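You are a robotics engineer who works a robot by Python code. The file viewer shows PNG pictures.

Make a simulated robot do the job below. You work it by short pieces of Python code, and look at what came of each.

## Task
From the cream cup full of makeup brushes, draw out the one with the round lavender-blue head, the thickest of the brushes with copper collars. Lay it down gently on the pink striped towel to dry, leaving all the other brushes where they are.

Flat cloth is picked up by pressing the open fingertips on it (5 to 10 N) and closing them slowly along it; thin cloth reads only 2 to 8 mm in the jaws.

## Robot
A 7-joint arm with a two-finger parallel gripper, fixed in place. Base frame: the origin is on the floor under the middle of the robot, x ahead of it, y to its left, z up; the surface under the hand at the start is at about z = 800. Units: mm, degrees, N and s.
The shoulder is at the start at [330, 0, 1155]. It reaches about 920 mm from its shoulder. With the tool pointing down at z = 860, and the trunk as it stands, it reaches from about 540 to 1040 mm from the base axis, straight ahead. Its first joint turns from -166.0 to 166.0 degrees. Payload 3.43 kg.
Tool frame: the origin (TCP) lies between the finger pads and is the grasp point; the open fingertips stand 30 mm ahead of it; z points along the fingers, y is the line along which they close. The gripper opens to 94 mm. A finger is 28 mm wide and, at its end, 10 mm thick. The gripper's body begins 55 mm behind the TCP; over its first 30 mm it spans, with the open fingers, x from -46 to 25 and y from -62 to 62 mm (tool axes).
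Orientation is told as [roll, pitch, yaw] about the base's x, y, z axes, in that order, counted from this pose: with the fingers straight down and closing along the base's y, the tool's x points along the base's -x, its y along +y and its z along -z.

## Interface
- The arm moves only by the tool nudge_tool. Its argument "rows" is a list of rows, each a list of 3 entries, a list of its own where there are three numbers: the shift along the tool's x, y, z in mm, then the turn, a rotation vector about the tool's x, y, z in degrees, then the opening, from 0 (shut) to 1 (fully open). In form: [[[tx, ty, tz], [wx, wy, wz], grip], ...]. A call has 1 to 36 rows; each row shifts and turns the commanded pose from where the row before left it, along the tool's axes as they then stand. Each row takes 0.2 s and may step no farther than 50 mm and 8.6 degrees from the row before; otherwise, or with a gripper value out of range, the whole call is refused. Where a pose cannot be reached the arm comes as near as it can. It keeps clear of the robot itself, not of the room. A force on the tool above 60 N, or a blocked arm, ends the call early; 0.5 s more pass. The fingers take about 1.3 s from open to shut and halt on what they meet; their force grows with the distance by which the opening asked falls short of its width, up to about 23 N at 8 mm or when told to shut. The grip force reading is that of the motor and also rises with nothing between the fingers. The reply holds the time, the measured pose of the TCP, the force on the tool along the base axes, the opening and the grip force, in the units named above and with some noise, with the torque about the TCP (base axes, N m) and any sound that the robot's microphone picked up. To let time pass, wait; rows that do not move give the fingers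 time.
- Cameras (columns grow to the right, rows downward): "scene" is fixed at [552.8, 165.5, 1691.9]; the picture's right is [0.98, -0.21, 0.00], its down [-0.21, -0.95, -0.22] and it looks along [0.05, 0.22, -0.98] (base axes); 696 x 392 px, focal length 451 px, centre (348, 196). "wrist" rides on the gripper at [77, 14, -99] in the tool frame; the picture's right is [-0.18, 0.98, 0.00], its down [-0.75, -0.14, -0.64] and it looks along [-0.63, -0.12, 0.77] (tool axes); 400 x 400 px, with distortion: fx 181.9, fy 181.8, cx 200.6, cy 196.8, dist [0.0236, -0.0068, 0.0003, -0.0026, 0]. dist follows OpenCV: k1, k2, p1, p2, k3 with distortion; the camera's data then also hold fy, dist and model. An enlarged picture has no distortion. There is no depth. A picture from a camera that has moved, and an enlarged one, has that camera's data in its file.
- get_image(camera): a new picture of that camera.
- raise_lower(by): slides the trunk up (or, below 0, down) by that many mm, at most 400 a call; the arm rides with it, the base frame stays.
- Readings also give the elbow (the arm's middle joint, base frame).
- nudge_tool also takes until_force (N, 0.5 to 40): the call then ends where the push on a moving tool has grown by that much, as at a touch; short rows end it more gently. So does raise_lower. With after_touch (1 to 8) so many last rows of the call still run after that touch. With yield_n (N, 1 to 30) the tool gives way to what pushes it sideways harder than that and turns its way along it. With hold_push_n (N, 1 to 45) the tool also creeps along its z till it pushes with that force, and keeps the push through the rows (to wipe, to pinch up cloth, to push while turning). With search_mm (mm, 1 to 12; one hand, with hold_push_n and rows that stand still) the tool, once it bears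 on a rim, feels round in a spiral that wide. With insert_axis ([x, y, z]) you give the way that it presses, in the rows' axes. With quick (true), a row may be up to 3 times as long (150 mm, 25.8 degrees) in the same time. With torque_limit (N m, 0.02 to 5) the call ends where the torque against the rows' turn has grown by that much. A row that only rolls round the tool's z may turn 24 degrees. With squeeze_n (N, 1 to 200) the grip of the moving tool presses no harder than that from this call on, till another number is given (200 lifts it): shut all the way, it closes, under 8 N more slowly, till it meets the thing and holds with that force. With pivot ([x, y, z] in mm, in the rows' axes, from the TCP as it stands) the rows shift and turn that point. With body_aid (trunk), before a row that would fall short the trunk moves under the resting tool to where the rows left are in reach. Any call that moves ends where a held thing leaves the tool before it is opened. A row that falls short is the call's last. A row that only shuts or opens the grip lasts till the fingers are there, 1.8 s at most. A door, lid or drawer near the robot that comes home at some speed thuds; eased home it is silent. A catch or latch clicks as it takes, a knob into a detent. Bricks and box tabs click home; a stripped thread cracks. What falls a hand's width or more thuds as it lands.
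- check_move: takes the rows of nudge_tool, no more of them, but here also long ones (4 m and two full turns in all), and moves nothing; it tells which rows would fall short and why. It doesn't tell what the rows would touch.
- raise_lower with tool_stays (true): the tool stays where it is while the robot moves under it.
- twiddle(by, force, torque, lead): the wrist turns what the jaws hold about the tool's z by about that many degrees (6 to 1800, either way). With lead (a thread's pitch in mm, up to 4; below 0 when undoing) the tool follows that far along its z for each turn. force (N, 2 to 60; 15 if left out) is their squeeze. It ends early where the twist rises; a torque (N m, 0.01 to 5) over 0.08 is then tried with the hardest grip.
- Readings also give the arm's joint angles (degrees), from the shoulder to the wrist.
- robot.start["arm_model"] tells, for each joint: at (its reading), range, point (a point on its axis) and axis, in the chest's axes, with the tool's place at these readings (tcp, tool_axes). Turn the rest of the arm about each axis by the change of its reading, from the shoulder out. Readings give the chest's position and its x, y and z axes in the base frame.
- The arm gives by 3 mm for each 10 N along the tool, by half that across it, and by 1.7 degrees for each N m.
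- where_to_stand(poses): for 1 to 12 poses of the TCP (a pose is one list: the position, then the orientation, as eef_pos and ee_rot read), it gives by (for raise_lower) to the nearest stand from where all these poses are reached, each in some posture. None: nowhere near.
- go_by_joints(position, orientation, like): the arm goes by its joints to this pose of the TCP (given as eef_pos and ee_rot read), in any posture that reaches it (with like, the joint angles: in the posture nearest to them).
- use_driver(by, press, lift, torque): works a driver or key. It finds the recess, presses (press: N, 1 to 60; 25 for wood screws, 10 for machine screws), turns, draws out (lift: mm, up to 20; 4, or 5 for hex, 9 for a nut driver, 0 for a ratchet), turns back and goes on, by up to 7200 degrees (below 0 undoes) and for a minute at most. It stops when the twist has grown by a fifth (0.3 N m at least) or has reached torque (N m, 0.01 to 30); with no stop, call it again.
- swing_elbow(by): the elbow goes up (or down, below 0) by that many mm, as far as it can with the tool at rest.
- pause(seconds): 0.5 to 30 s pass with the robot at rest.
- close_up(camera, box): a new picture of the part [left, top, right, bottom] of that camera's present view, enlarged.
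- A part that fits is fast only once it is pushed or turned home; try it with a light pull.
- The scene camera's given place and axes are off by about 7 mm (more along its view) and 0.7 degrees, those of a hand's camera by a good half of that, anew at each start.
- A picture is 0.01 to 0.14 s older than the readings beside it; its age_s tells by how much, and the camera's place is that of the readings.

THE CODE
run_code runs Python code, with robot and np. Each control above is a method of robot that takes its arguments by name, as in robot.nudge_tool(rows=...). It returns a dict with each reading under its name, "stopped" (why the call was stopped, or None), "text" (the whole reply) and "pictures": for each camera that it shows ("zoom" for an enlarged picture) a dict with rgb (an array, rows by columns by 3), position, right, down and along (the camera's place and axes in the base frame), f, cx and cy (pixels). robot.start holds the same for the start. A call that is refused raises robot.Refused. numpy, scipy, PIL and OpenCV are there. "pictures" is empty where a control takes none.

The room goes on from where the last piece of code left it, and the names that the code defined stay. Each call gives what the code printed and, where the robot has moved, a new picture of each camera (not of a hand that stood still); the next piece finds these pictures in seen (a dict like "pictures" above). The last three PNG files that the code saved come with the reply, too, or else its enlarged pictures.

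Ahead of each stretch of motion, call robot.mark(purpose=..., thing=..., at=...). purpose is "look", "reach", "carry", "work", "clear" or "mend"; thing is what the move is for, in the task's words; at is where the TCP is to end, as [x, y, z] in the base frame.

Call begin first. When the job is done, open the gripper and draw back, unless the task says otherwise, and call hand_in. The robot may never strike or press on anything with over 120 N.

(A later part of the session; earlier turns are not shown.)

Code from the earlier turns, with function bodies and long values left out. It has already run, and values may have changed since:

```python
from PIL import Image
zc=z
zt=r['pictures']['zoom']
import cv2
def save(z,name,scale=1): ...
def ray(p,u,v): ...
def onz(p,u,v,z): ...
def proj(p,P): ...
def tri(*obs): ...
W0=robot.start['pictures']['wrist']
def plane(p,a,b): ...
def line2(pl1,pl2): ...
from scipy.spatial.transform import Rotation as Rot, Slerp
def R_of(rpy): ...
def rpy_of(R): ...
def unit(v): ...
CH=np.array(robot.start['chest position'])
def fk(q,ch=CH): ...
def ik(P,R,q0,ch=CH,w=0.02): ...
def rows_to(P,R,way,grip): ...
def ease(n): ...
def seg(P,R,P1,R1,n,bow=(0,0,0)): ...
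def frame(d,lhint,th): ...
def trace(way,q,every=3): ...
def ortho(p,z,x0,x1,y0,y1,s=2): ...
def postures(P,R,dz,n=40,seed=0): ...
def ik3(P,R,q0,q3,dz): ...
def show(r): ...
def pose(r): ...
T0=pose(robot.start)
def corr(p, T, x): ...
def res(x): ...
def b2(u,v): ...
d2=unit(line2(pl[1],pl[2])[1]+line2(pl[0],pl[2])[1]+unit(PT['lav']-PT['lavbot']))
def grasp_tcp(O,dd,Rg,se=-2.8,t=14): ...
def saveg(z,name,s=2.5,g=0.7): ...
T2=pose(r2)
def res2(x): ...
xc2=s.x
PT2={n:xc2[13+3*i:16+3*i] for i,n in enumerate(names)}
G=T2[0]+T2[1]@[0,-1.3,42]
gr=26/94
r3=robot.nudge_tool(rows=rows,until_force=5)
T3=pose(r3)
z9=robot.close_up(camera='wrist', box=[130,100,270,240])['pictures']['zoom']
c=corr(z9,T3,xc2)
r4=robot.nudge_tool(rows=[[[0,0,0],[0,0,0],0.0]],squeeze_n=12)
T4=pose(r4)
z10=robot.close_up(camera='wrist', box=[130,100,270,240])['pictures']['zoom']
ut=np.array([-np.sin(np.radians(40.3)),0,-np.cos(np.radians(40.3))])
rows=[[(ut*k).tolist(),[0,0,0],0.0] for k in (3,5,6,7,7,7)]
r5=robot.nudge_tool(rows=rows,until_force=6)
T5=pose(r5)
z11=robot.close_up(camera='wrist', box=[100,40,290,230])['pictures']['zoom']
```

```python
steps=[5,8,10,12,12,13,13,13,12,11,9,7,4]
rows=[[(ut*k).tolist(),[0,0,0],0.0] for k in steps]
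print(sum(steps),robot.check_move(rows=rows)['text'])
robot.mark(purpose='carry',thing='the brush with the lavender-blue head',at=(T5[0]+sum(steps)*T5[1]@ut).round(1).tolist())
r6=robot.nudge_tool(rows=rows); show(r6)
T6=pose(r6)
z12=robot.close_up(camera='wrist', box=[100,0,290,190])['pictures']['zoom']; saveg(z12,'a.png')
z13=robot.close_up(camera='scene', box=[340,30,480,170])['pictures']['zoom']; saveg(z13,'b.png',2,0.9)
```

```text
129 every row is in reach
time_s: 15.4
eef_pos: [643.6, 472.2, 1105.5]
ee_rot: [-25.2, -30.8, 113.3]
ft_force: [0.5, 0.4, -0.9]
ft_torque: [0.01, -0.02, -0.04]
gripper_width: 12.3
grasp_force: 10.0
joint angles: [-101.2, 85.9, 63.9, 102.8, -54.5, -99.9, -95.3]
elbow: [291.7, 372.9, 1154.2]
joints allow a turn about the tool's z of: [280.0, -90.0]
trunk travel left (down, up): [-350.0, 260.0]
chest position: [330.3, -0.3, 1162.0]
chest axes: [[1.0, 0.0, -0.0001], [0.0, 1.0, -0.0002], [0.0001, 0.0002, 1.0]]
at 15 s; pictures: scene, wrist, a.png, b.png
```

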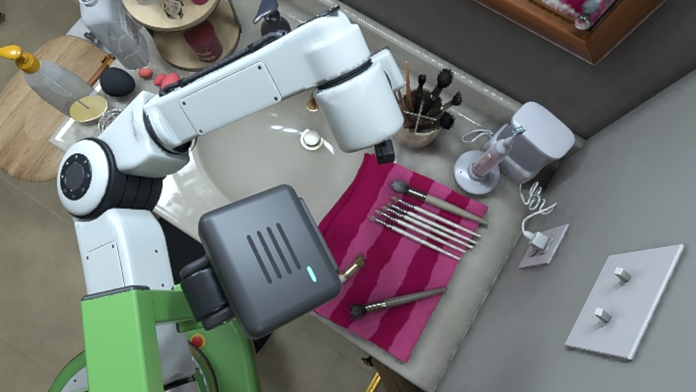

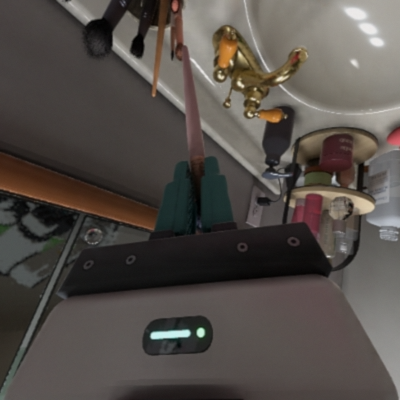

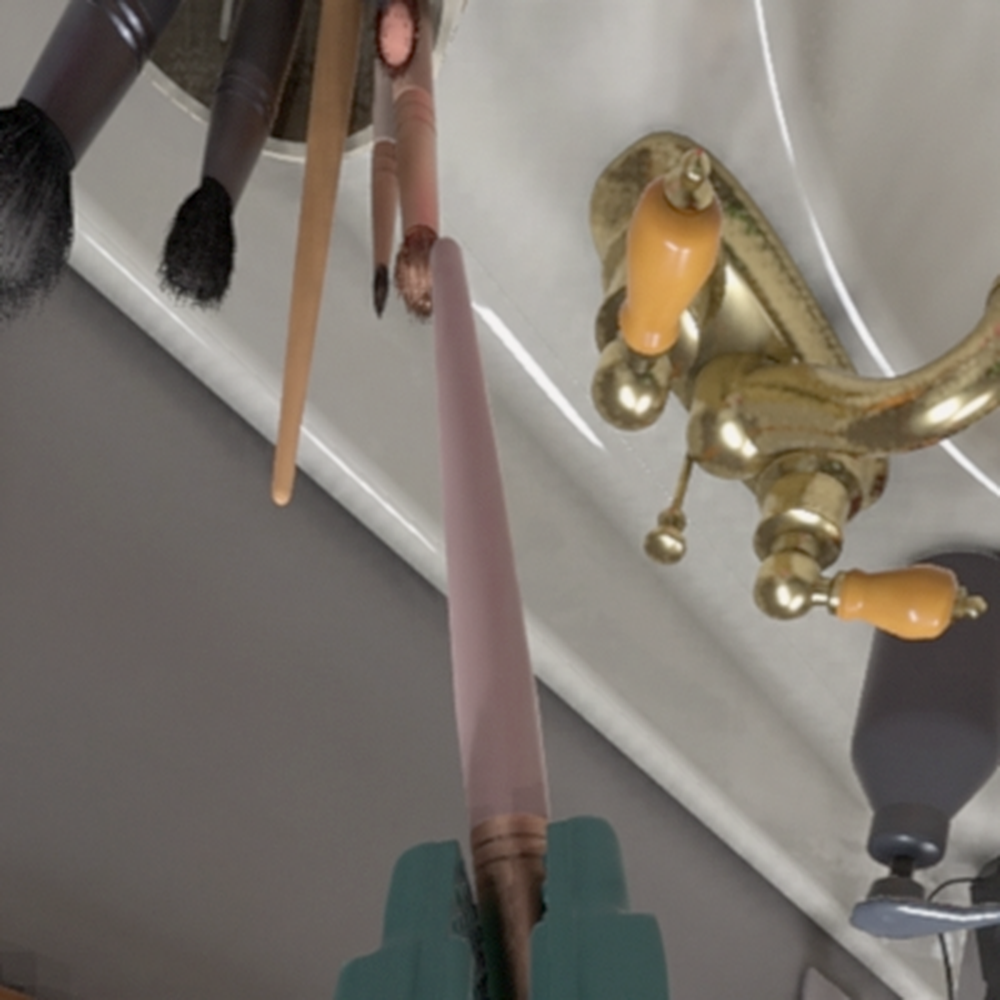

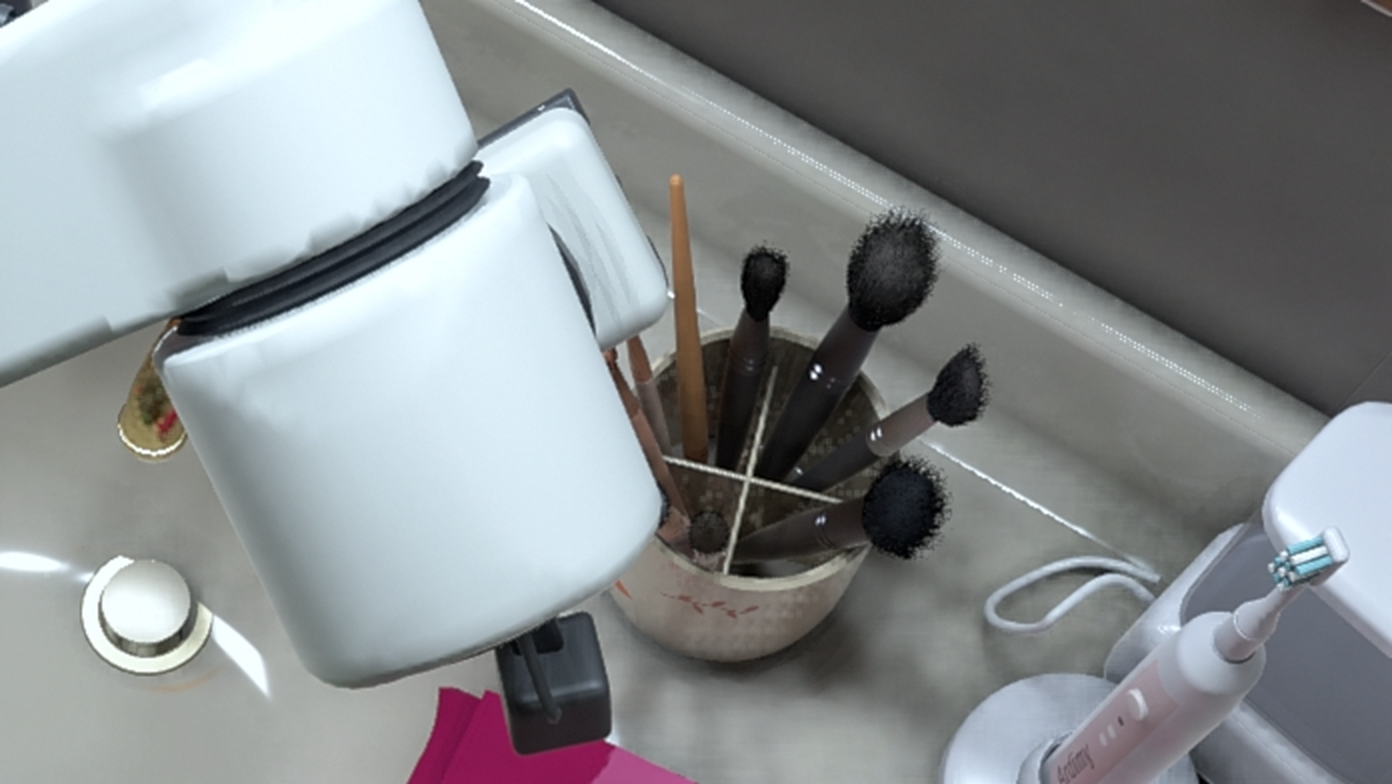

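```python
c=corr(z12,T6,xc2)
def to_tool_plane(c,T,u,v,y=0):
    o,dd=ray(c,u,v); o=T[1].T@(o-T[0]);dd=T[1].T@dd; return o,dd
Ot=np.array([-15.3,0,13.4]); ht=-ut
for u,v in((445,237),(510,820),(478,500)):
    o,dd=to_tool_plane(c,T6,u/2.5,v/2.5)
    A=np.c_[ht,-dd]; k=np.linalg.lstsq(A,o-Ot,rcond=None)[0]; print(k,(o+k[1]*dd).round(1),(Ot+k[0]*ht).round(1))
zt2=robot.close_up(camera='scene', box=[290,140,510,380])['pictures']['zoom']
ct=corr(zt2,None,xc2)
im=ortho(ct,810,440,920,0,480)
def px(P): return (int((P[0]-440)*2),int((480-P[1])*2))
h=unit([0.81,-0.586,0]); Oc=np.array([629,268,0.])
cv2.line(im,px(Oc),px(Oc+152*h),(255,255,255),3); cv2.circle(im,px(Oc-15*h),21,(120,120,255),2)
Image.fromarray(im).save('o.png')
Rp=frame(-h,np.array([0,0,-1.]),40.3)
def tcp_for(Ow,R): return Ow-R@Ot
Pl=tcp_for(Oc+[0,0,816],Rp); Ppre=Pl+[0,0,60]
print(Pl,rpy_of(Rp),Rot.from_matrix(Rp@T6[1].T).magnitude()*57.3)
way=seg(T6[0],T6[1],Ppre,Rp,24,bow=(-22,0,45))
q=np.array(r6['joint angles'])
for p,rr in way[::2]:
    q,e=ik(p,rr,q); E=p+rr@(Ot+152*ht)
    print(p.round(),'end',E.round(),'dist',[int(np.linalg.norm(E-PT2[n])) for n in('pink','blue','darktip','orange')],q.round(),'elbow',fk(q)[2][3].round())
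print(robot.check_move(rows=rows_to(T6[0],T6[1],way+[(Pl,Rp)],0))['text'])
```

```text
[152.35715687 230.0465044 ] [ 83.2   0.7 129.6] [ 83.2   0.  129.6]
[ 37.95955118 159.84304265] [ 9.3 -1.1 42.3] [ 9.3  0.  42.4]
[ 97.05402173 190.84461097] [47.4  0.5 87.4] [47.5  0.  87.4]
[628.73759755 268.18983683 836.33580849] [-1.27222187e-14  4.97000000e+01  1.44115887e+02] 86.63585178179282
[ 641.  467. 1105.] end [698. 475. 962.] dist [27, 35, 54, 82] [-101.   86.   62.  103.  -57. -101.  -96.] elbow [ 290.  371. 1146.]
[ 636.  455. 1102.] end [696. 452. 961.] dist [28, 23, 36, 103] [-102.   85.   61.  103.  -60. -103.  -98.] elbow [ 287.  370. 1138.]
[ 629.  440. 1096.] end [696. 423. 959.] dist [47, 34, 28, 129] [-102.   83.   59.  104.  -64. -104. -101.] elbow [ 284.  369. 1126.]
[ 623.  421. 1087.] end [697. 391. 956.] dist [76, 61, 46, 160] [-103.   80.   57.  104.  -68. -106. -105.] elbow [ 281.  367. 1108.]
[ 619.  402. 1074.] end [699. 357. 951.] dist [108, 93, 76, 192] [-103.   76.   56.  105.  -72. -106. -110.] elbow [ 278.  363. 1085.]
[ 615.  381. 1056.] end [704. 322. 945.] dist [142, 126, 109, 226] [-104.   71.   55.  106.  -76. -106. -114.] elbow [ 274.  356. 1056.]
[ 614.  360. 1035.] end [710. 290. 937.] dist [174, 159, 142, 258] [-105.   66.   55.  108.  -79. -105. -119.] elbow [ 271.  344. 1022.]
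[ 614.  339. 1009.] end [718. 260. 928.] dist [205, 189, 173, 288] [-106.   60.   56.  109.  -81. -104. -122.] elbow [268. 327. 985.]
[616. 319. 982.] end [726. 234. 917.] dist [232, 216, 201, 315] [-108.   53.   57.  110.  -82. -102. -124.] elbow [265. 303. 947.]
[619. 301. 954.] end [735. 212. 904.] dist [255, 240, 226, 338] [-110.   46.   59.  110.  -82. -100. -125.] elbow [264. 276. 912.]
[623. 285. 928.] end [743. 196. 892.] dist [274, 260, 246, 357] [-113.   40.   61.  110.  -82.  -99. -124.] elbow [265. 246. 882.]
[627. 273. 905.] end [749. 183. 881.] dist [289, 275, 262, 372] [-115.   35.   63.  109.  -82.  -98. -123.] elbow [268. 219. 859.]
every row is in reach
at 15 s; pictures: scene, wrist, o.png
```

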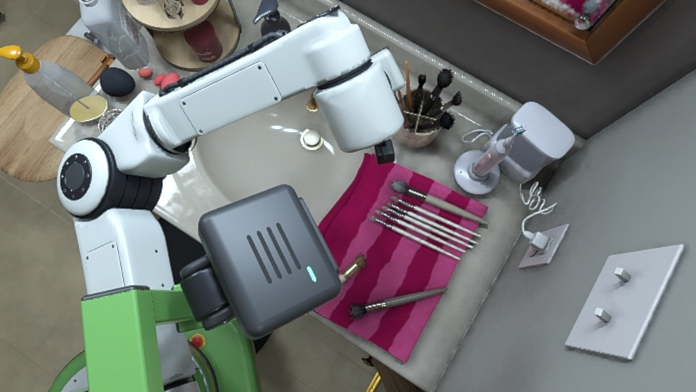

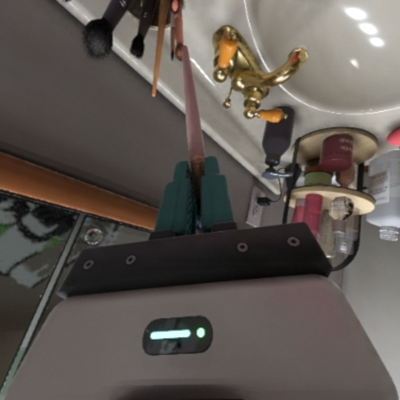

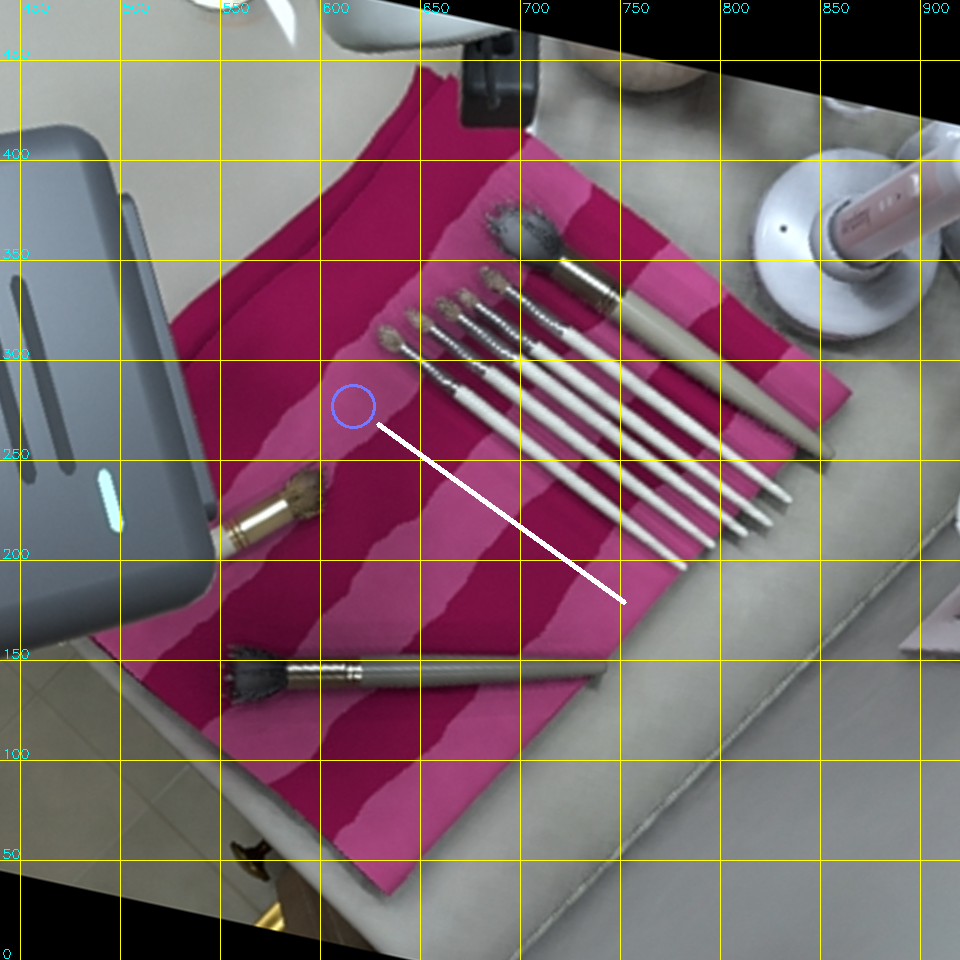

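```python
q6=np.array(r6['joint angles']); dz=r6['chest position'][2]-CH[2]; ch=CH+[0,0,dz]
Oc=np.array([626,269,0.]); Pl=tcp_for(Oc+[0,0,816],Rp); Ppre=Pl+[0,0,55]
q=np.array([-115,35,63,109,-82,-98,-123.])
for q3 in (70,80,90,100,110):
    q,e,el=ik3(Ppre,Rp,q,q3,dz); print('q3',q3,q.round(),round(e,1),el.round())
    qq,e2=ik(Pl,Rp,q,ch); print('   place elbow',fk(qq,ch)[2][3].round())
    if q3 in(90,100):
        for t in (0,.05,.1,.15,.2,.3,.4,.6,.8,1):
            p,rr,pts=fk(q6+(q-q6)*t,ch); E=p+rr@(Ot+152*ht)
            print('     ',t,p.round(),'end',E.round(),[int(np.linalg.norm(E-PT2[n])) for n in('pink','blue','darktip','rust','orange')],'wrist',pts[5].round())
```

```text
q3 70 [-120.   35.   70.  108.  -83.  -94. -121.] 0.0 [252. 211. 865.]
   place elbow [252. 180. 845.]
q3 80 [-123.   43.   80.  108.  -89.  -84. -122.] 0.0 [221. 237. 896.]
   place elbow [220. 212. 876.]
q3 90 [-125.   54.   90.  108.  -97.  -72. -121.] 0.0 [193. 268. 943.]
   place elbow [193. 248. 920.]
      0 [ 646.  473. 1104.] end [700. 484. 961.] [30, 41, 62, 28, 73] wrist [ 604.  352. 1264.]
      0.05 [ 642.  468. 1084.] end [699. 471. 941.] [13, 26, 59, 35, 90] wrist [ 598.  357. 1250.]
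      0.1 [ 638.  462. 1064.] end [698. 456. 922.] [23, 27, 64, 54, 109] wrist [ 592.  361. 1236.]
      0.15 [ 635.  456. 1045.] end [697. 441. 905.] [44, 42, 74, 75, 130] wrist [ 586.  365. 1222.]
      0.2 [ 632.  448. 1027.] end [697. 425. 890.] [66, 61, 88, 97, 152] wrist [ 580.  369. 1209.]
      0.3 [626. 430. 994.] end [697. 390. 864.] [107, 100, 119, 140, 193] wrist [ 568.  374. 1182.]
      0.4 [621. 409. 965.] end [700. 355. 844.] [146, 137, 150, 180, 232] wrist [ 556.  377. 1157.]
      0.6 [616. 362. 921.] end [711. 284. 828.] [212, 201, 204, 249, 298] wrist [ 533.  378. 1108.]
      0.8 [618. 313. 897.] end [728. 224. 839.] [262, 249, 245, 301, 347] wrist [ 514.  372. 1064.]
      1 [626. 269. 891.] end [749. 180. 871.] [295, 280, 269, 335, 377] wrist [ 499.  361. 1024.]
q3 100 [-124.   66.  100.  108. -106.  -59. -118.] 0.0 [ 175.  300. 1004.]
   place elbow [178. 284. 976.]
      0 [ 646.  473. 1104.] end [700. 484. 961.] [30, 41, 62, 28, 73] wrist [ 604.  352. 1264.]
      0.05 [ 644.  467. 1085.] end [701. 469. 942.] [11, 24, 57, 36, 90] wrist [ 599.  355. 1251.]
      0.1 [ 643.  460. 1066.] end [701. 453. 924.] [22, 23, 60, 56, 110] wrist [ 594.  359. 1237.]
      0.15 [ 641.  452. 1047.] end [702. 436. 907.] [44, 40, 71, 78, 132] wrist [ 589.  361. 1224.]
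      0.2 [ 639.  443. 1030.] end [702. 419. 892.] [67, 61, 85, 101, 154] wrist [ 584.  364. 1211.]
      0.3 [635. 423. 997.] end [704. 381. 867.] [111, 103, 118, 145, 197] wrist [ 573.  368. 1185.]
      0.4 [631. 401. 969.] end [706. 343. 848.] [152, 142, 152, 187, 238] wrist [ 562.  371. 1160.]
      0.6 [625. 353. 927.] end [715. 270. 834.] [221, 209, 210, 259, 307] wrist [ 540.  372. 1112.]
      0.8 [623. 307. 902.] end [730. 213. 844.] [269, 256, 251, 309, 355] wrist [ 519.  369. 1067.]
      1 [626. 269. 891.] end [749. 180. 871.] [295, 280, 269, 335, 377] wrist [ 499.  361. 1024.]
q3 110 [-122.   78.  110.  109. -118.  -46. -112.] 0.0 [ 173.  325. 1070.]
   place elbow [ 178.  316. 1036.]
at 15 s; pictures: none, as the robot has not moved
```

```python
sl=Slerp([0,1],Rot.from_matrix([T6[1],Rp]))
Rv=sl(0.72).as_matrix(); Pv=np.array([615,325,1010.])
way=seg(T6[0],T6[1],Pv,Rv,15,bow=(-22,0,32))
for p,rr in way:
    E=p+rr@(Ot+152*ht); print(p.round(),'end',E.round(),[int(np.linalg.norm(E-PT2[n])) for n in('pink','blue','darktip','rust')])
rows=rows_to(T6[0],T6[1],way,0)
print(max(np.linalg.norm(r[1]) for r in rows),robot.check_move(rows=rows)['text'])
robot.mark(purpose='carry',thing='the brush with the lavender-blue head',at=Pv.tolist())
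r7=robot.nudge_tool(rows=rows); show(r7); T7=pose(r7)
z14=robot.close_up(camera='wrist', box=[60,0,340,230])['pictures']['zoom']; saveg(z14,'a.png',2.5,0.85)
```

```text
[ 639.  466. 1107.] end [696. 473. 964.] [29, 35, 52, 40]
[ 634.  459. 1107.] end [693. 459. 966.] [31, 31, 42, 53]
[ 628.  450. 1107.] end [691. 442. 967.] [40, 33, 33, 69]
[ 622.  440. 1106.] end [689. 423. 969.] [54, 43, 31, 87]
[ 617.  429. 1104.] end [687. 404. 970.] [71, 58, 39, 106]
[ 612.  417. 1100.] end [687. 383. 970.] [89, 75, 54, 126]
[ 609.  405. 1094.] end [688. 362. 969.] [108, 93, 72, 146]
[ 606.  392. 1086.] end [690. 341. 967.] [127, 112, 90, 166]
[ 605.  380. 1076.] end [694. 322. 965.] [145, 130, 108, 185]
[ 605.  369. 1065.] end [698. 303. 961.] [162, 147, 125, 202]
[ 606.  358. 1053.] end [703. 287. 957.] [178, 162, 141, 218]
[ 608.  347. 1041.] end [709. 272. 953.] [192, 177, 156, 233]
[ 610.  338. 1029.] end [714. 259. 948.] [205, 189, 169, 245]
[ 613.  331. 1019.] end [719. 249. 943.] [215, 199, 180, 255]
[ 615.  325. 1010.] end [723. 242. 939.] [222, 207, 188, 263]
5.193147993631901 every row is in reach
time_s: 18.7
eef_pos: [616.0, 325.1, 1010.6]
ee_rot: [-14.0, 28.7, 129.4]
ft_force: [0.5, -0.9, 0.3]
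ft_torque: [-0.02, 0.02, 0.02]
gripper_width: 12.3
grasp_force: 10.4
joint angles: [-111.6, 65.7, 65.8, 109.4, -90.0, -92.5, -125.9]
elbow: [236.3, 329.1, 1015.0]
joints allow a turn about the tool's z of: [290.0, -40.0]
trunk travel left (down, up): [-350.0, 260.0]
chest position: [330.6, -1.0, 1154.7]
chest axes: [[1.0, 0.0, -0.0001], [0.0, 1.0, -0.0001], [0.0001, 0.0001, 1.0]]
at 19 s; pictures: scene, wrist, a.png
```

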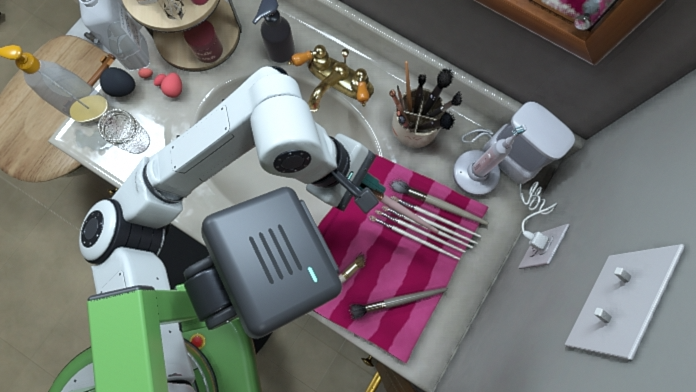

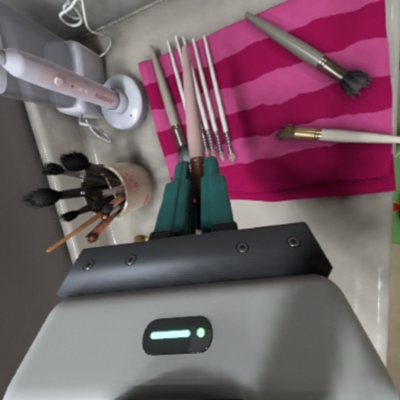

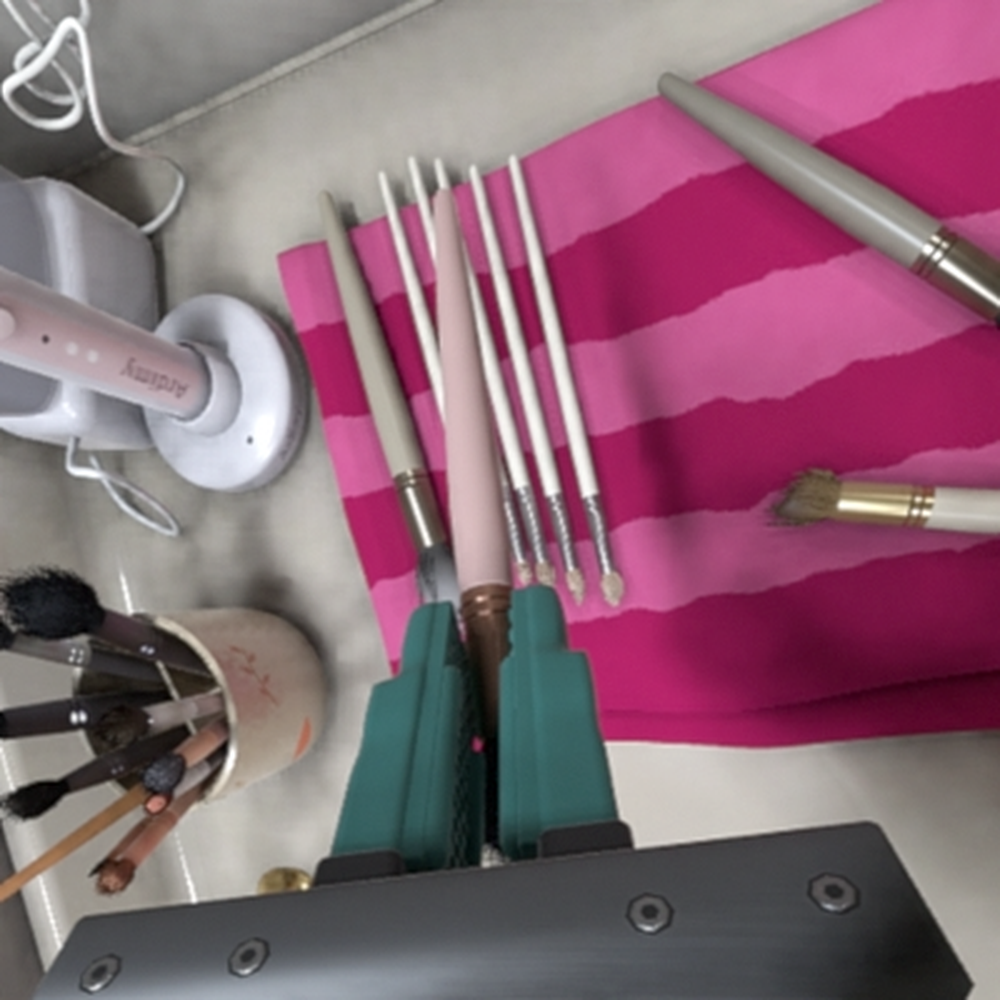

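```python
z15=robot.close_up(camera='scene', box=[335,160,455,260])['pictures']['zoom']; saveg(z15,'b.png',2,0.9)
c15=corr(z15,None,xc2); c14=corr(z14,T7,xc2); ct0=corr(zt,None,xc2); cW0=corr(W0,T0,xc2)
for s_ in(0,37,152): print(s_,(proj(c15,T7[0]+T7[1]@(Ot+s_*ht))*2).round(),(proj(c14,T7[0]+T7[1]@(Ot+s_*ht))*2.5).round())
print('w head',tri((c14,612/2.5,585/2.5),(ct0,303,128),(cW0,235,180)))
print('w end',tri((c14,513/2.5,157/2.5),(ct0,446,196)))
print('gray end',tri((c14,660/2.5,82/2.5),(ct0,424,245),(cW0,175,219)))
print('gold',tri((c14,810/2.5,498/2.5),(ct0,283,198),(cW0,197,166)))
print('towelB',tri((c14,277/2.5,255/2.5),(ct0,492,110)))
q7=np.array(r7['joint angles']); dz=r7['chest position'][2]-CH[2]; ch=CH+[0,0,dz]
q=np.array([-124,66,100,108,-106,-59,-118.])
qpre,e,el=ik3(Ppre,Rp,q,100,dz); print(qpre.round(),el.round())
for t in np.linspace(0,1,11):
    p,rr,pts=fk(q7+(qpre-q7)*t,ch); E=p+rr@(Ot+152*ht)
    print(round(t,1),p.round(),'end',E.round(),'wrist',pts[5].round(),'elbow',pts[3].round())
```

```text
0 [444. 219.] [502. 744.]
37 [593. 308.] [483. 590.]
152 [1032.  571.] [432. 189.]
w head (array([633.1, 306.1, 825.3]), [2.2, 1.9, 0.4])
w end (array([778.8, 192.5, 819.4]), [2.1, 2.1])
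gray end (array([741.1, 142.3, 811.6]), [2.3, 2.3, 1.7])
gold (array([590.8, 230.9, 816. ]), [2.7, 2.2, 1.4])
towelB (array([862.9, 280.4, 815.8]), [2.2, 2.2])
[-124.   67.  100.  109. -107.  -58. -119.] [ 174.  304. 1005.]
0.0 [ 617.  325. 1010.] end [726. 242. 939.] wrist [ 519.  368. 1184.] elbow [ 236.  333. 1016.]
0.1 [621. 319. 998.] end [729. 232. 932.] wrist [ 520.  368. 1170.] elbow [ 230.  331. 1015.]
0.2 [623. 312. 986.] end [732. 223. 925.] wrist [ 521.  368. 1154.] elbow [ 224.  329. 1014.]
0.3 [626. 306. 974.] end [735. 214. 918.] wrist [ 521.  369. 1139.] elbow [ 218.  326. 1013.]
0.4 [627. 299. 963.] end [738. 206. 912.] wrist [ 520.  368. 1123.] elbow [ 212.  324. 1012.]
0.5 [628. 293. 951.] end [740. 199. 905.] wrist [ 518.  368. 1107.] elbow [ 206.  321. 1011.]
0.6 [629. 288. 939.] end [742. 193. 899.] wrist [ 516.  367. 1091.] elbow [ 200.  318. 1010.]
0.7 [629. 283. 927.] end [744. 188. 892.] wrist [ 513.  366. 1074.] elbow [ 193.  314. 1008.]
0.8 [628. 278. 915.] end [746. 184. 886.] wrist [ 509.  365. 1057.] elbow [ 187.  311. 1007.]
0.9 [627. 273. 903.] end [748. 181. 879.] wrist [ 504.  363. 1041.] elbow [ 181.  307. 1006.]
1.0 [626. 269. 891.] end [749. 180. 871.] wrist [ 499.  361. 1024.] elbow [ 174.  304. 1005.]
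at 19 s; pictures: b.png
```

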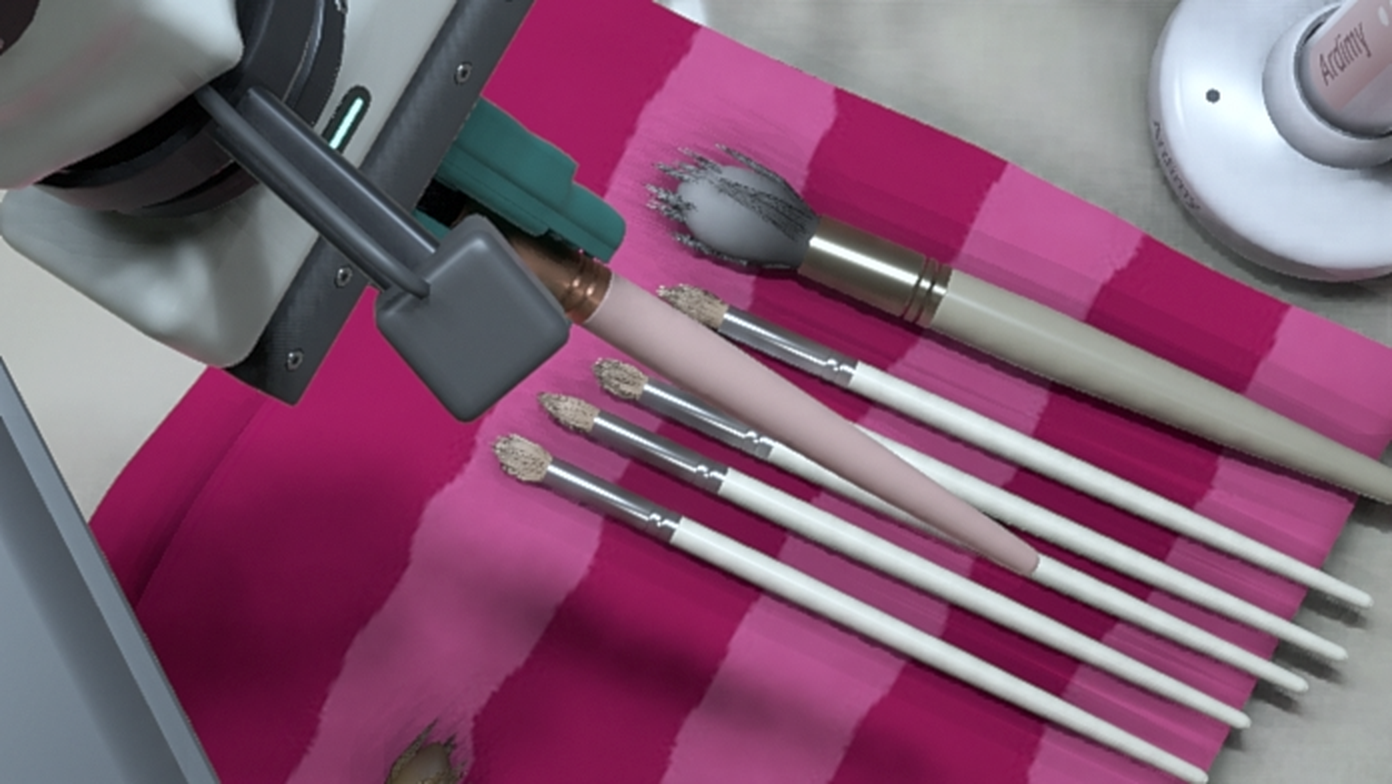

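```python
robot.mark(purpose='carry',thing='the brush with the lavender-blue head',at=Ppre.round(1).tolist())
r8=robot.go_by_joints(position=Ppre.tolist(),orientation=rpy_of(Rp).tolist(),like=qpre.tolist()); show(r8); T8=pose(r8)
print(Ppre,rpy_of(Rp))
z16=robot.close_up(camera='wrist', box=[80,0,330,250])['pictures']['zoom']; saveg(z16,'a.png',2.5,0.85)
z17=robot.close_up(camera='scene', box=[335,190,485,310])['pictures']['zoom']; saveg(z17,'b.png',2,0.9)
```

```text
time_s: 20.3
eef_pos: [626.1, 269.0, 891.0]
ee_rot: [-0.2, 49.9, 143.9]
ft_force: [-0.1, -0.2, -1.9]
ft_torque: [-0.02, 0.01, 0.01]
gripper_width: 12.2
grasp_force: 10.2
joint angles: [-123.8, 64.7, 98.2, 108.5, -105.3, -60.8, -119.2]
elbow: [175.2, 299.0, 993.3]
trunk travel left (down, up): [-350.0, 260.0]
chest position: [330.6, -1.0, 1155.2]
chest axes: [[1.0, 0.0, -0.0001], [0.0, 1.0, -0.0001], [0.0001, 0.0001, 1.0]]
[625.73759755 269.18983683 891.33580849] [-1.27222187e-14  4.97000000e+01  1.44115887e+02]
at 20 s; pictures: scene, wrist, a.png, b.png
```

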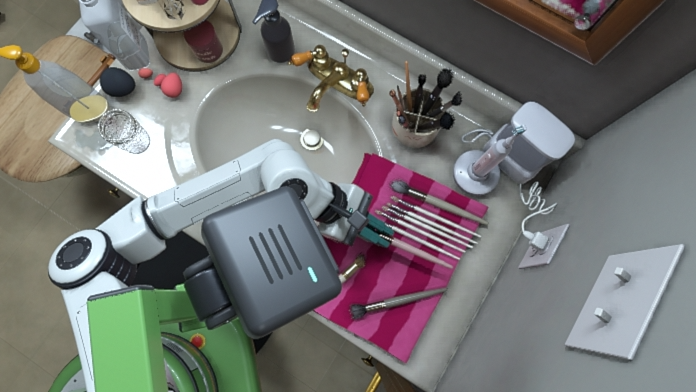

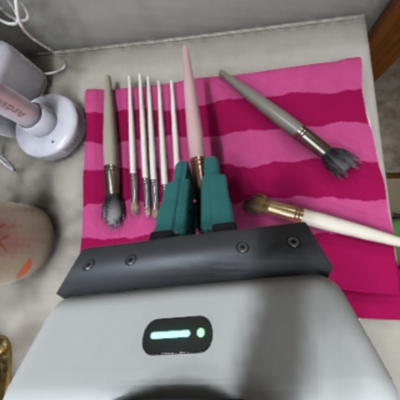

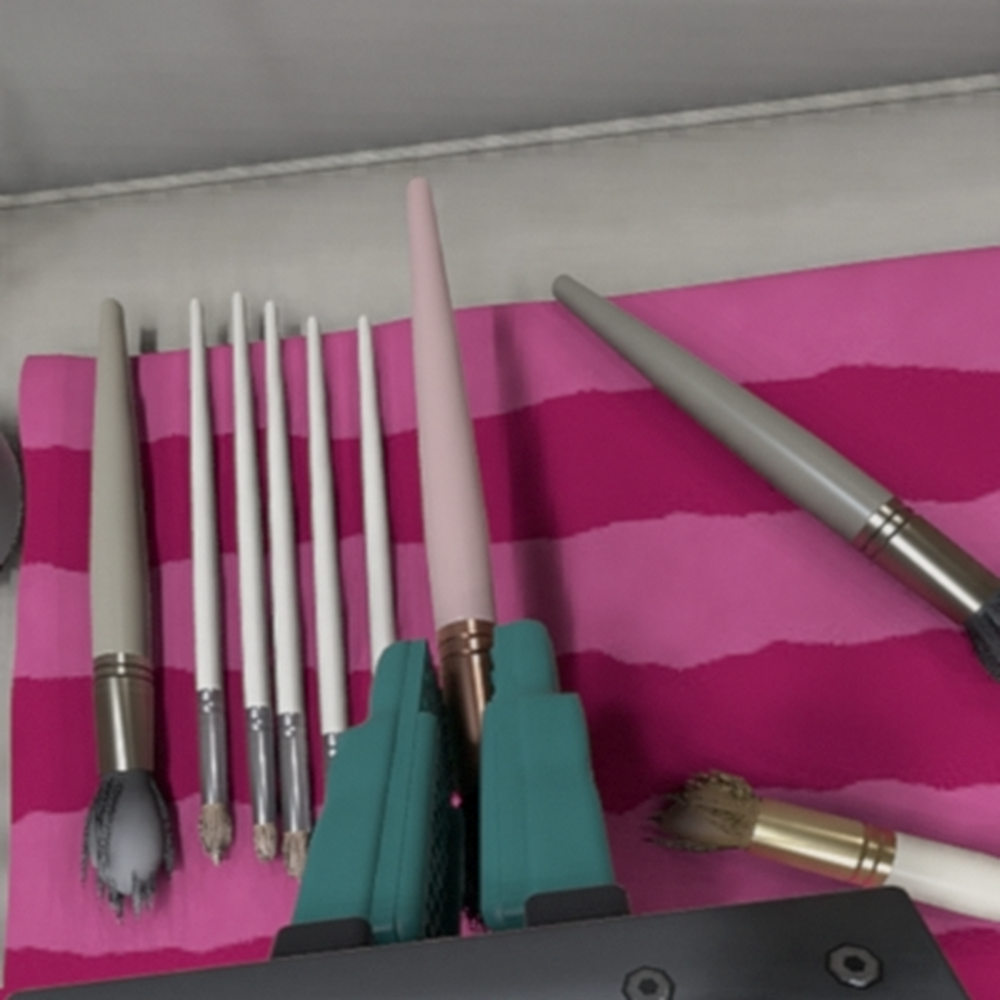

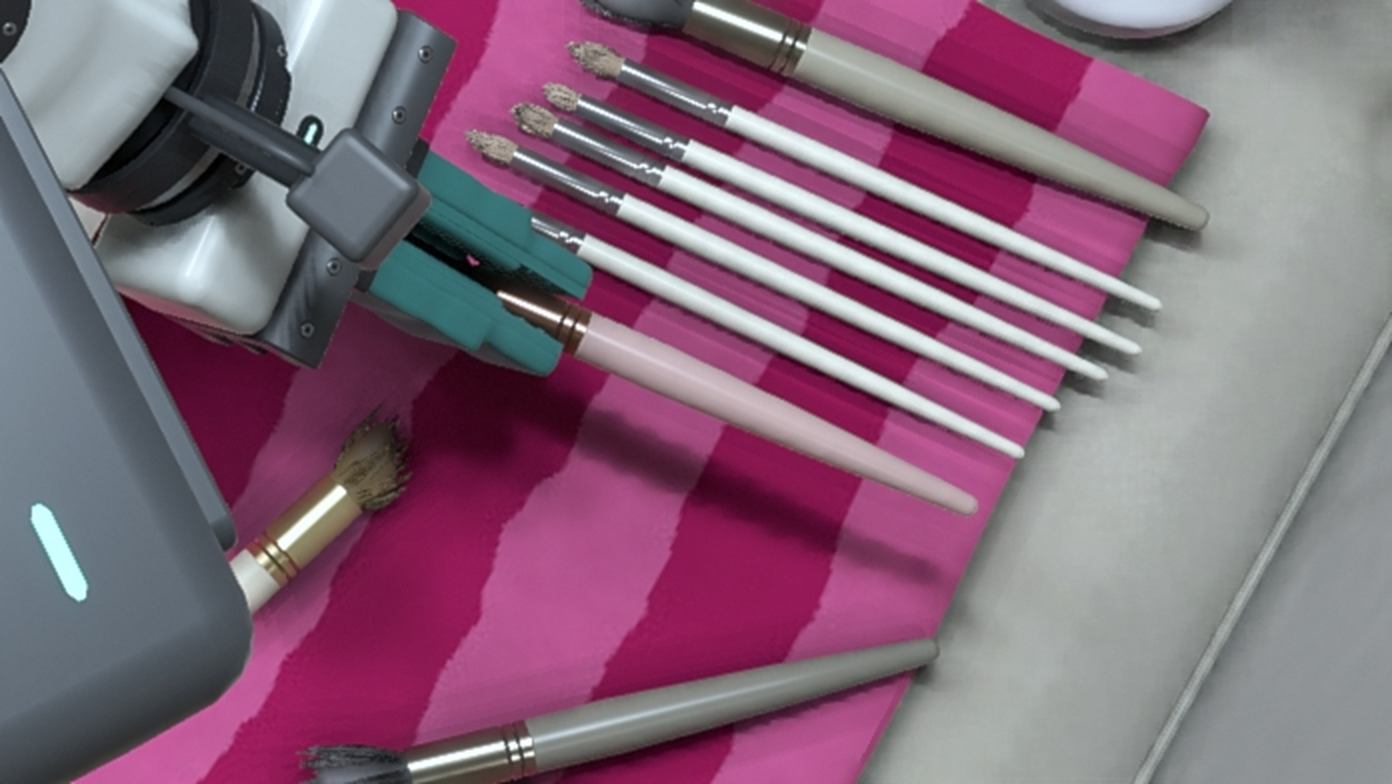

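```python
c16=corr(z16,T8,xc2); c17=corr(z17,None,xc2)
print(c14['position'],c16['position'])
print('w end',tri((c14,513/2.5,157/2.5),(c16,363/2.5,317/2.5),(c17,1022/2,455/2)))
print('gray end',tri((c14,660/2.5,80/2.5),(c16,557/2.5,280/2.5),(c17,938/2,649/2)))
print('gray fer',tri((c14,927/2.5,248/2.5),(c16,872/2.5,520/2.5),(c17,532/2,742/2)))
print('gold',tri((c14,840/2.5,502/2.5),(c16,755/2.5,825/2.5),(c17,347/2,493/2)))
print('beige fer',tri((c14,411/2.5,473/2.5),(c16,122/2.5,655/2.5),(c17,803/2,55/2)))
print('w2 fer',tri((c14,552/2.5,493/2.5),(c16,335/2.5,735/2.5),(c17,620/2,205/2)))
print('my end',tri((c16,418/2.5,180/2.5),(c17,976/2,508/2)),T8[0]+T8[1]@(Ot+152*ht))
def samp(c,Pts):
    D=Pts-c['position'];a=D@c['along'];u=c['cx']+c['f']*(D@c['right'])/a;v=c['cy']+c['f']*(D@c['down'])/a
    im=cv2.remap(c['rgb'],u.astype('f4'),v.astype('f4'),cv2.INTER_LINEAR).astype(float); return im[...,1]/(im[...,0]+1)
lat=np.array([h[1],-h[0],0])  # toward the gray brush
gx,gy=np.meshgrid(np.arange(-16,16.1,.5),np.arange(-6,6.1,.5))
def ncc(a,b): a=a-a.mean();b=b-b.mean(); return (a*b).sum()/np.sqrt((a*a).sum()*(b*b).sum()+1e-9)
ct2=corr(zt2,None,xc2)
for la in (-8,0,15,30):
  o=[]
  for al in (-30,-10,10,35,60,90,125,155):
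    zs=np.arange(790,835,.5); sc=[];sd=[]
    for z in zs:
        Pts=np.array([626,269,z])+(al+gx)[...,None]*h+(la+gy)[...,None]*lat
        a=samp(c14,Pts); sc.append(ncc(a,samp(ct2,Pts))); sd.append(ncc(samp(c16,Pts),samp(ct2,Pts)))
    o.append((al,zs[np.argmax(sc)],round(max(sc),2),zs[np.argmax(sd)],round(max(sd),2)))
  print(la,[tuple(float(x) for x in t) for t in o])
```

```text
[ 601.47337295  279.62797679 1130.14789635] [ 596.45409934  271.14035033 1017.51473603]
w end (array([778.5, 192.3, 819. ]), [1.6, 1.4, 3.0])
gray end (array([739.2, 144.2, 820.7]), [1.2, 1.3, 2.5])
gray fer (array([617.8, 145.1, 827.4]), [1.9, 0.9, 1.8])
gold (array([582.3, 225.5, 829.5]), [1.4, 0.8, 0.8])
beige fer (array([746.7, 321.7, 819.5]), [2.0, 2.5, 3.7])
w2 fer (array([681.3, 289.5, 819.9]), [1.1, 1.9, 2.8])
my end (array([749.1, 180. , 871.3]), [2.2, 2.2]) [749.49824743 179.57515844 871.19653244]
-8 [(-30.0, 815.5, 0.92, 793.0, 0.58), (-10.0, 834.5, 0.8, 811.0, 0.02), (10.0, 834.5, 0.99, 795.0, 0.28), (35.0, 824.5, 0.98, 817.5, -0.2), (60.0, 824.5, 0.98, 820.0, 0.33), (90.0, 822.0, 0.99, 818.0, 0.11), (125.0, 818.5, 0.99, 799.0, 0.03), (155.0, 820.0, 1.0, 825.5, 0.38)]
0 [(-30.0, 834.5, 0.94, 834.5, 0.59), (-10.0, 834.5, 0.97, 834.5, -0.1), (10.0, 834.5, 0.99, 807.5, 0.39), (35.0, 826.0, 0.98, 818.5, -0.2), (60.0, 826.0, 0.98, 795.5, -0.17), (90.0, 820.0, 1.0, 816.0, 0.08), (125.0, 819.0, 1.0, 815.5, 0.09), (155.0, 820.0, 1.0, 820.0, 0.38)]
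15 [(-30.0, 834.5, 0.93, 834.5, 0.32), (-10.0, 834.5, 1.0, 834.5, -0.25), (10.0, 834.5, 1.0, 816.5, 0.21), (35.0, 823.5, 0.99, 828.0, -0.19), (60.0, 822.5, 0.97, 792.0, -0.05), (90.0, 820.5, 0.99, 817.0, 0.97), (125.0, 817.0, 1.0, 815.0, 0.99), (155.0, 819.5, 1.0, 817.0, 0.99)]
30 [(-30.0, 834.5, 0.92, 790.0, -0.42), (-10.0, 834.5, 0.99, 834.5, 0.79), (10.0, 834.5, 0.99, 834.5, 0.94), (35.0, 826.5, 0.99, 823.0, 0.97), (60.0, 825.5, 0.94, 821.5, 0.92), (90.0, 818.0, 1.0, 816.0, 0.99), (125.0, 817.0, 1.0, 814.5, 0.99), (155.0, 823.0, 0.92, 818.5, 0.9)]
at 20 s; pictures: none, as the robot has not moved
```

```python
hd=unit(h*np.cos(np.radians(2.5))-np.array([0,0,1])*np.sin(np.radians(2.5)))
Rq=frame(-hd,np.array([0,0,-1.]),40.3)
Oq=np.array([626,269,843.])+2*lat-4*h
Pq=tcp_for(Oq,Rq)
sl=Slerp([0,1],Rot.from_matrix([T8[1],Rq]))
way=[(T8[0]+(Pq-T8[0])*t,sl(t).as_matrix()) for t in (0.14,0.32,0.5,0.68,0.86,1.0)]
way+=[(Pq-[0,0,1.4*k],Rq) for k in range(1,25)]
rows=rows_to(T8[0],T8[1],way,0)
print(robot.check_move(rows=rows)['text'])
robot.mark(purpose='carry',thing='the brush with the lavender-blue head, onto the pink striped towel',at=(Pq-[0,0,17]).round(1).tolist())
r9=robot.nudge_tool(rows=rows,until_force=2.0); show(r9); T9=pose(r9)
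print('collar top',T9[0]+T9[1]@Ot,'end',T9[0]+T9[1]@(Ot+152*ht))
z18=robot.close_up(camera='wrist', box=[80,0,330,250])['pictures']['zoom']; saveg(z18,'a.png',2.5,0.85)
z19=robot.close_up(camera='scene', box=[335,190,485,310])['pictures']['zoom']; saveg(z19,'b.png',2,0.9)
```

```text
every row is in reach
time_s: 26.0
eef_pos: [623.2, 268.6, 839.7]
ee_rot: [0.1, 47.0, 143.9]
ft_force: [-0.7, -0.9, 1.9]
ft_torque: [-0.05, 0.0, -0.04]
gripper_width: 12.2
grasp_force: 11.1
joint angles: [-124.1, 62.3, 102.8, 105.3, -101.1, -59.6, -116.3]
elbow: [179.8, 288.4, 976.1]
joints allow a turn about the tool's z of: [290.0, -100.0]
trunk travel left (down, up): [-352.0, 258.0]
chest position: [330.1, -0.3, 1155.9]
chest axes: [[1.0, 0.0, -0.0001], [0.0, 1.0, -0.0001], [0.0001, 0.0001, 1.0]]
stopped in row 26: the force on the tool changed by as much as was asked; the commanded pose now lies on the row's line, as far along as the tool got
collar top [622.67359086 268.95491898 819.37152426] end [745.23239842 179.33309001 812.21146417]
at 26 s; pictures: scene, wrist, a.png, b.png
```

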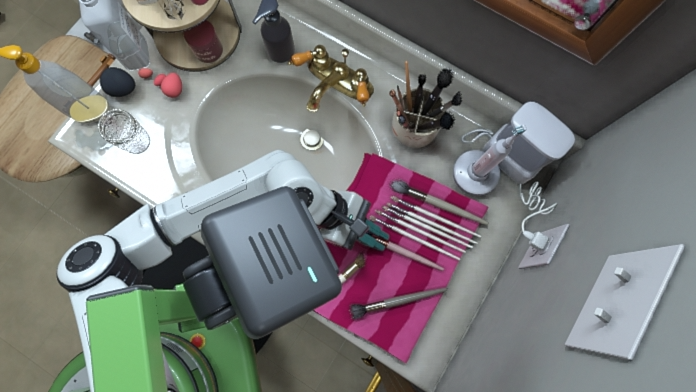

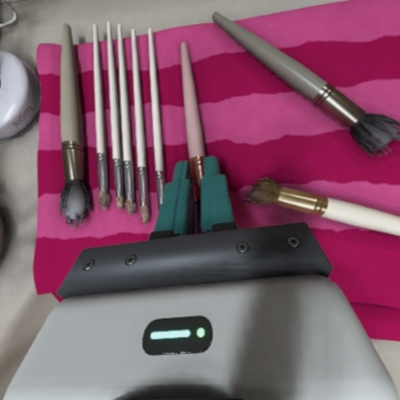

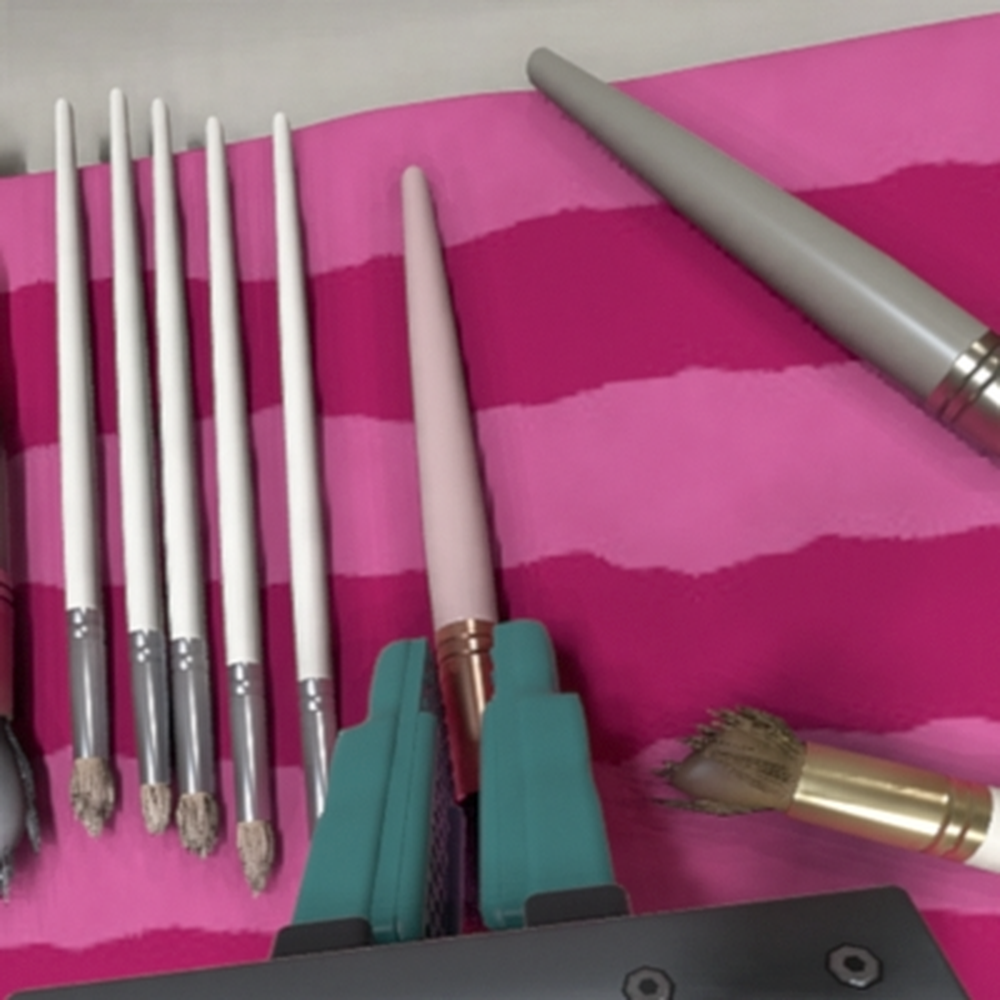

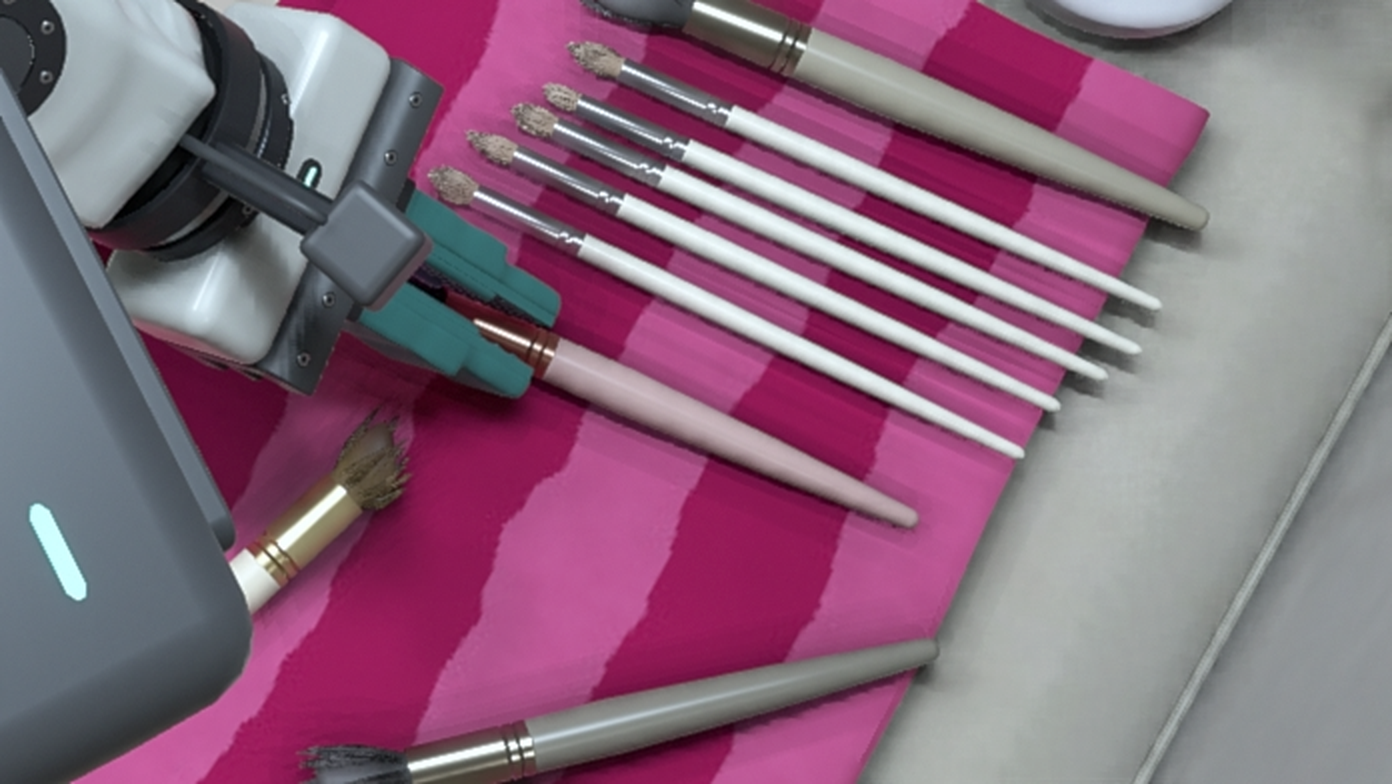

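```python
Pend=T9[0]+np.array([0,0,125])-45*h
robot.mark(purpose='clear',thing='the brush with the lavender-blue head',at=Pend.round(1).tolist())
ra=robot.nudge_tool(rows=[[[0,0,0],[0,0,0],25/94]]); print(ra['gripper_width'],ra['ft_force'],ra['stopped'])
Ta=pose(ra)
ups=[4,11,21,34,50,68,86,102,115,122,125]; bk=[0,1,2,5,9,15,23,32,39,43,45]
way=[(Ta[0]+np.array([0,0,u])-b*h,Ta[1]) for u,b in zip(ups,bk)]
grips=[25/94]*4+[1.0]*7
rb=robot.nudge_tool(rows=rows_to(Ta[0],Ta[1],way,grips)); show(rb); Tb=pose(rb)
z20=robot.close_up(camera='wrist', box=[80,40,330,290])['pictures']['zoom']; saveg(z20,'a.png',2.5,0.85)
z21=robot.close_up(camera='scene', box=[335,190,485,310])['pictures']['zoom']; saveg(z21,'b.png',2,0.9)
z22=robot.close_up(camera='scene', box=[370,50,480,160])['pictures']['zoom']
Image.fromarray(np.vstack([zc['rgb'],z22['rgb']])).resize((1044,1176),Image.LANCZOS).save('c.png')
```

```text
25.1 [0.0, -0.2, 1.0] None
time_s: 29.2
eef_pos: [585.8, 295.0, 964.4]
ee_rot: [0.0, 46.8, 144.2]
ft_force: [0.5, -0.4, 0.2]
ft_torque: [0.03, -0.02, -0.01]
gripper_width: 94.1
grasp_force: 0.1
joint angles: [-126.8, 72.1, 90.8, 111.2, -111.3, -67.8, -122.1]
elbow: [146.2, 302.5, 1043.4]
joints allow a turn about the tool's z of: [300.0, -90.0]
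trunk travel left (down, up): [-352.0, 258.0]
chest position: [329.7, 0.4, 1156.1]
chest axes: [[1.0, 0.0, 0.0], [0.0, 1.0, -0.0001], [0.0, 0.0001, 1.0]]
at 30 s; pictures: scene, wrist, a.png, b.png, c.png
```

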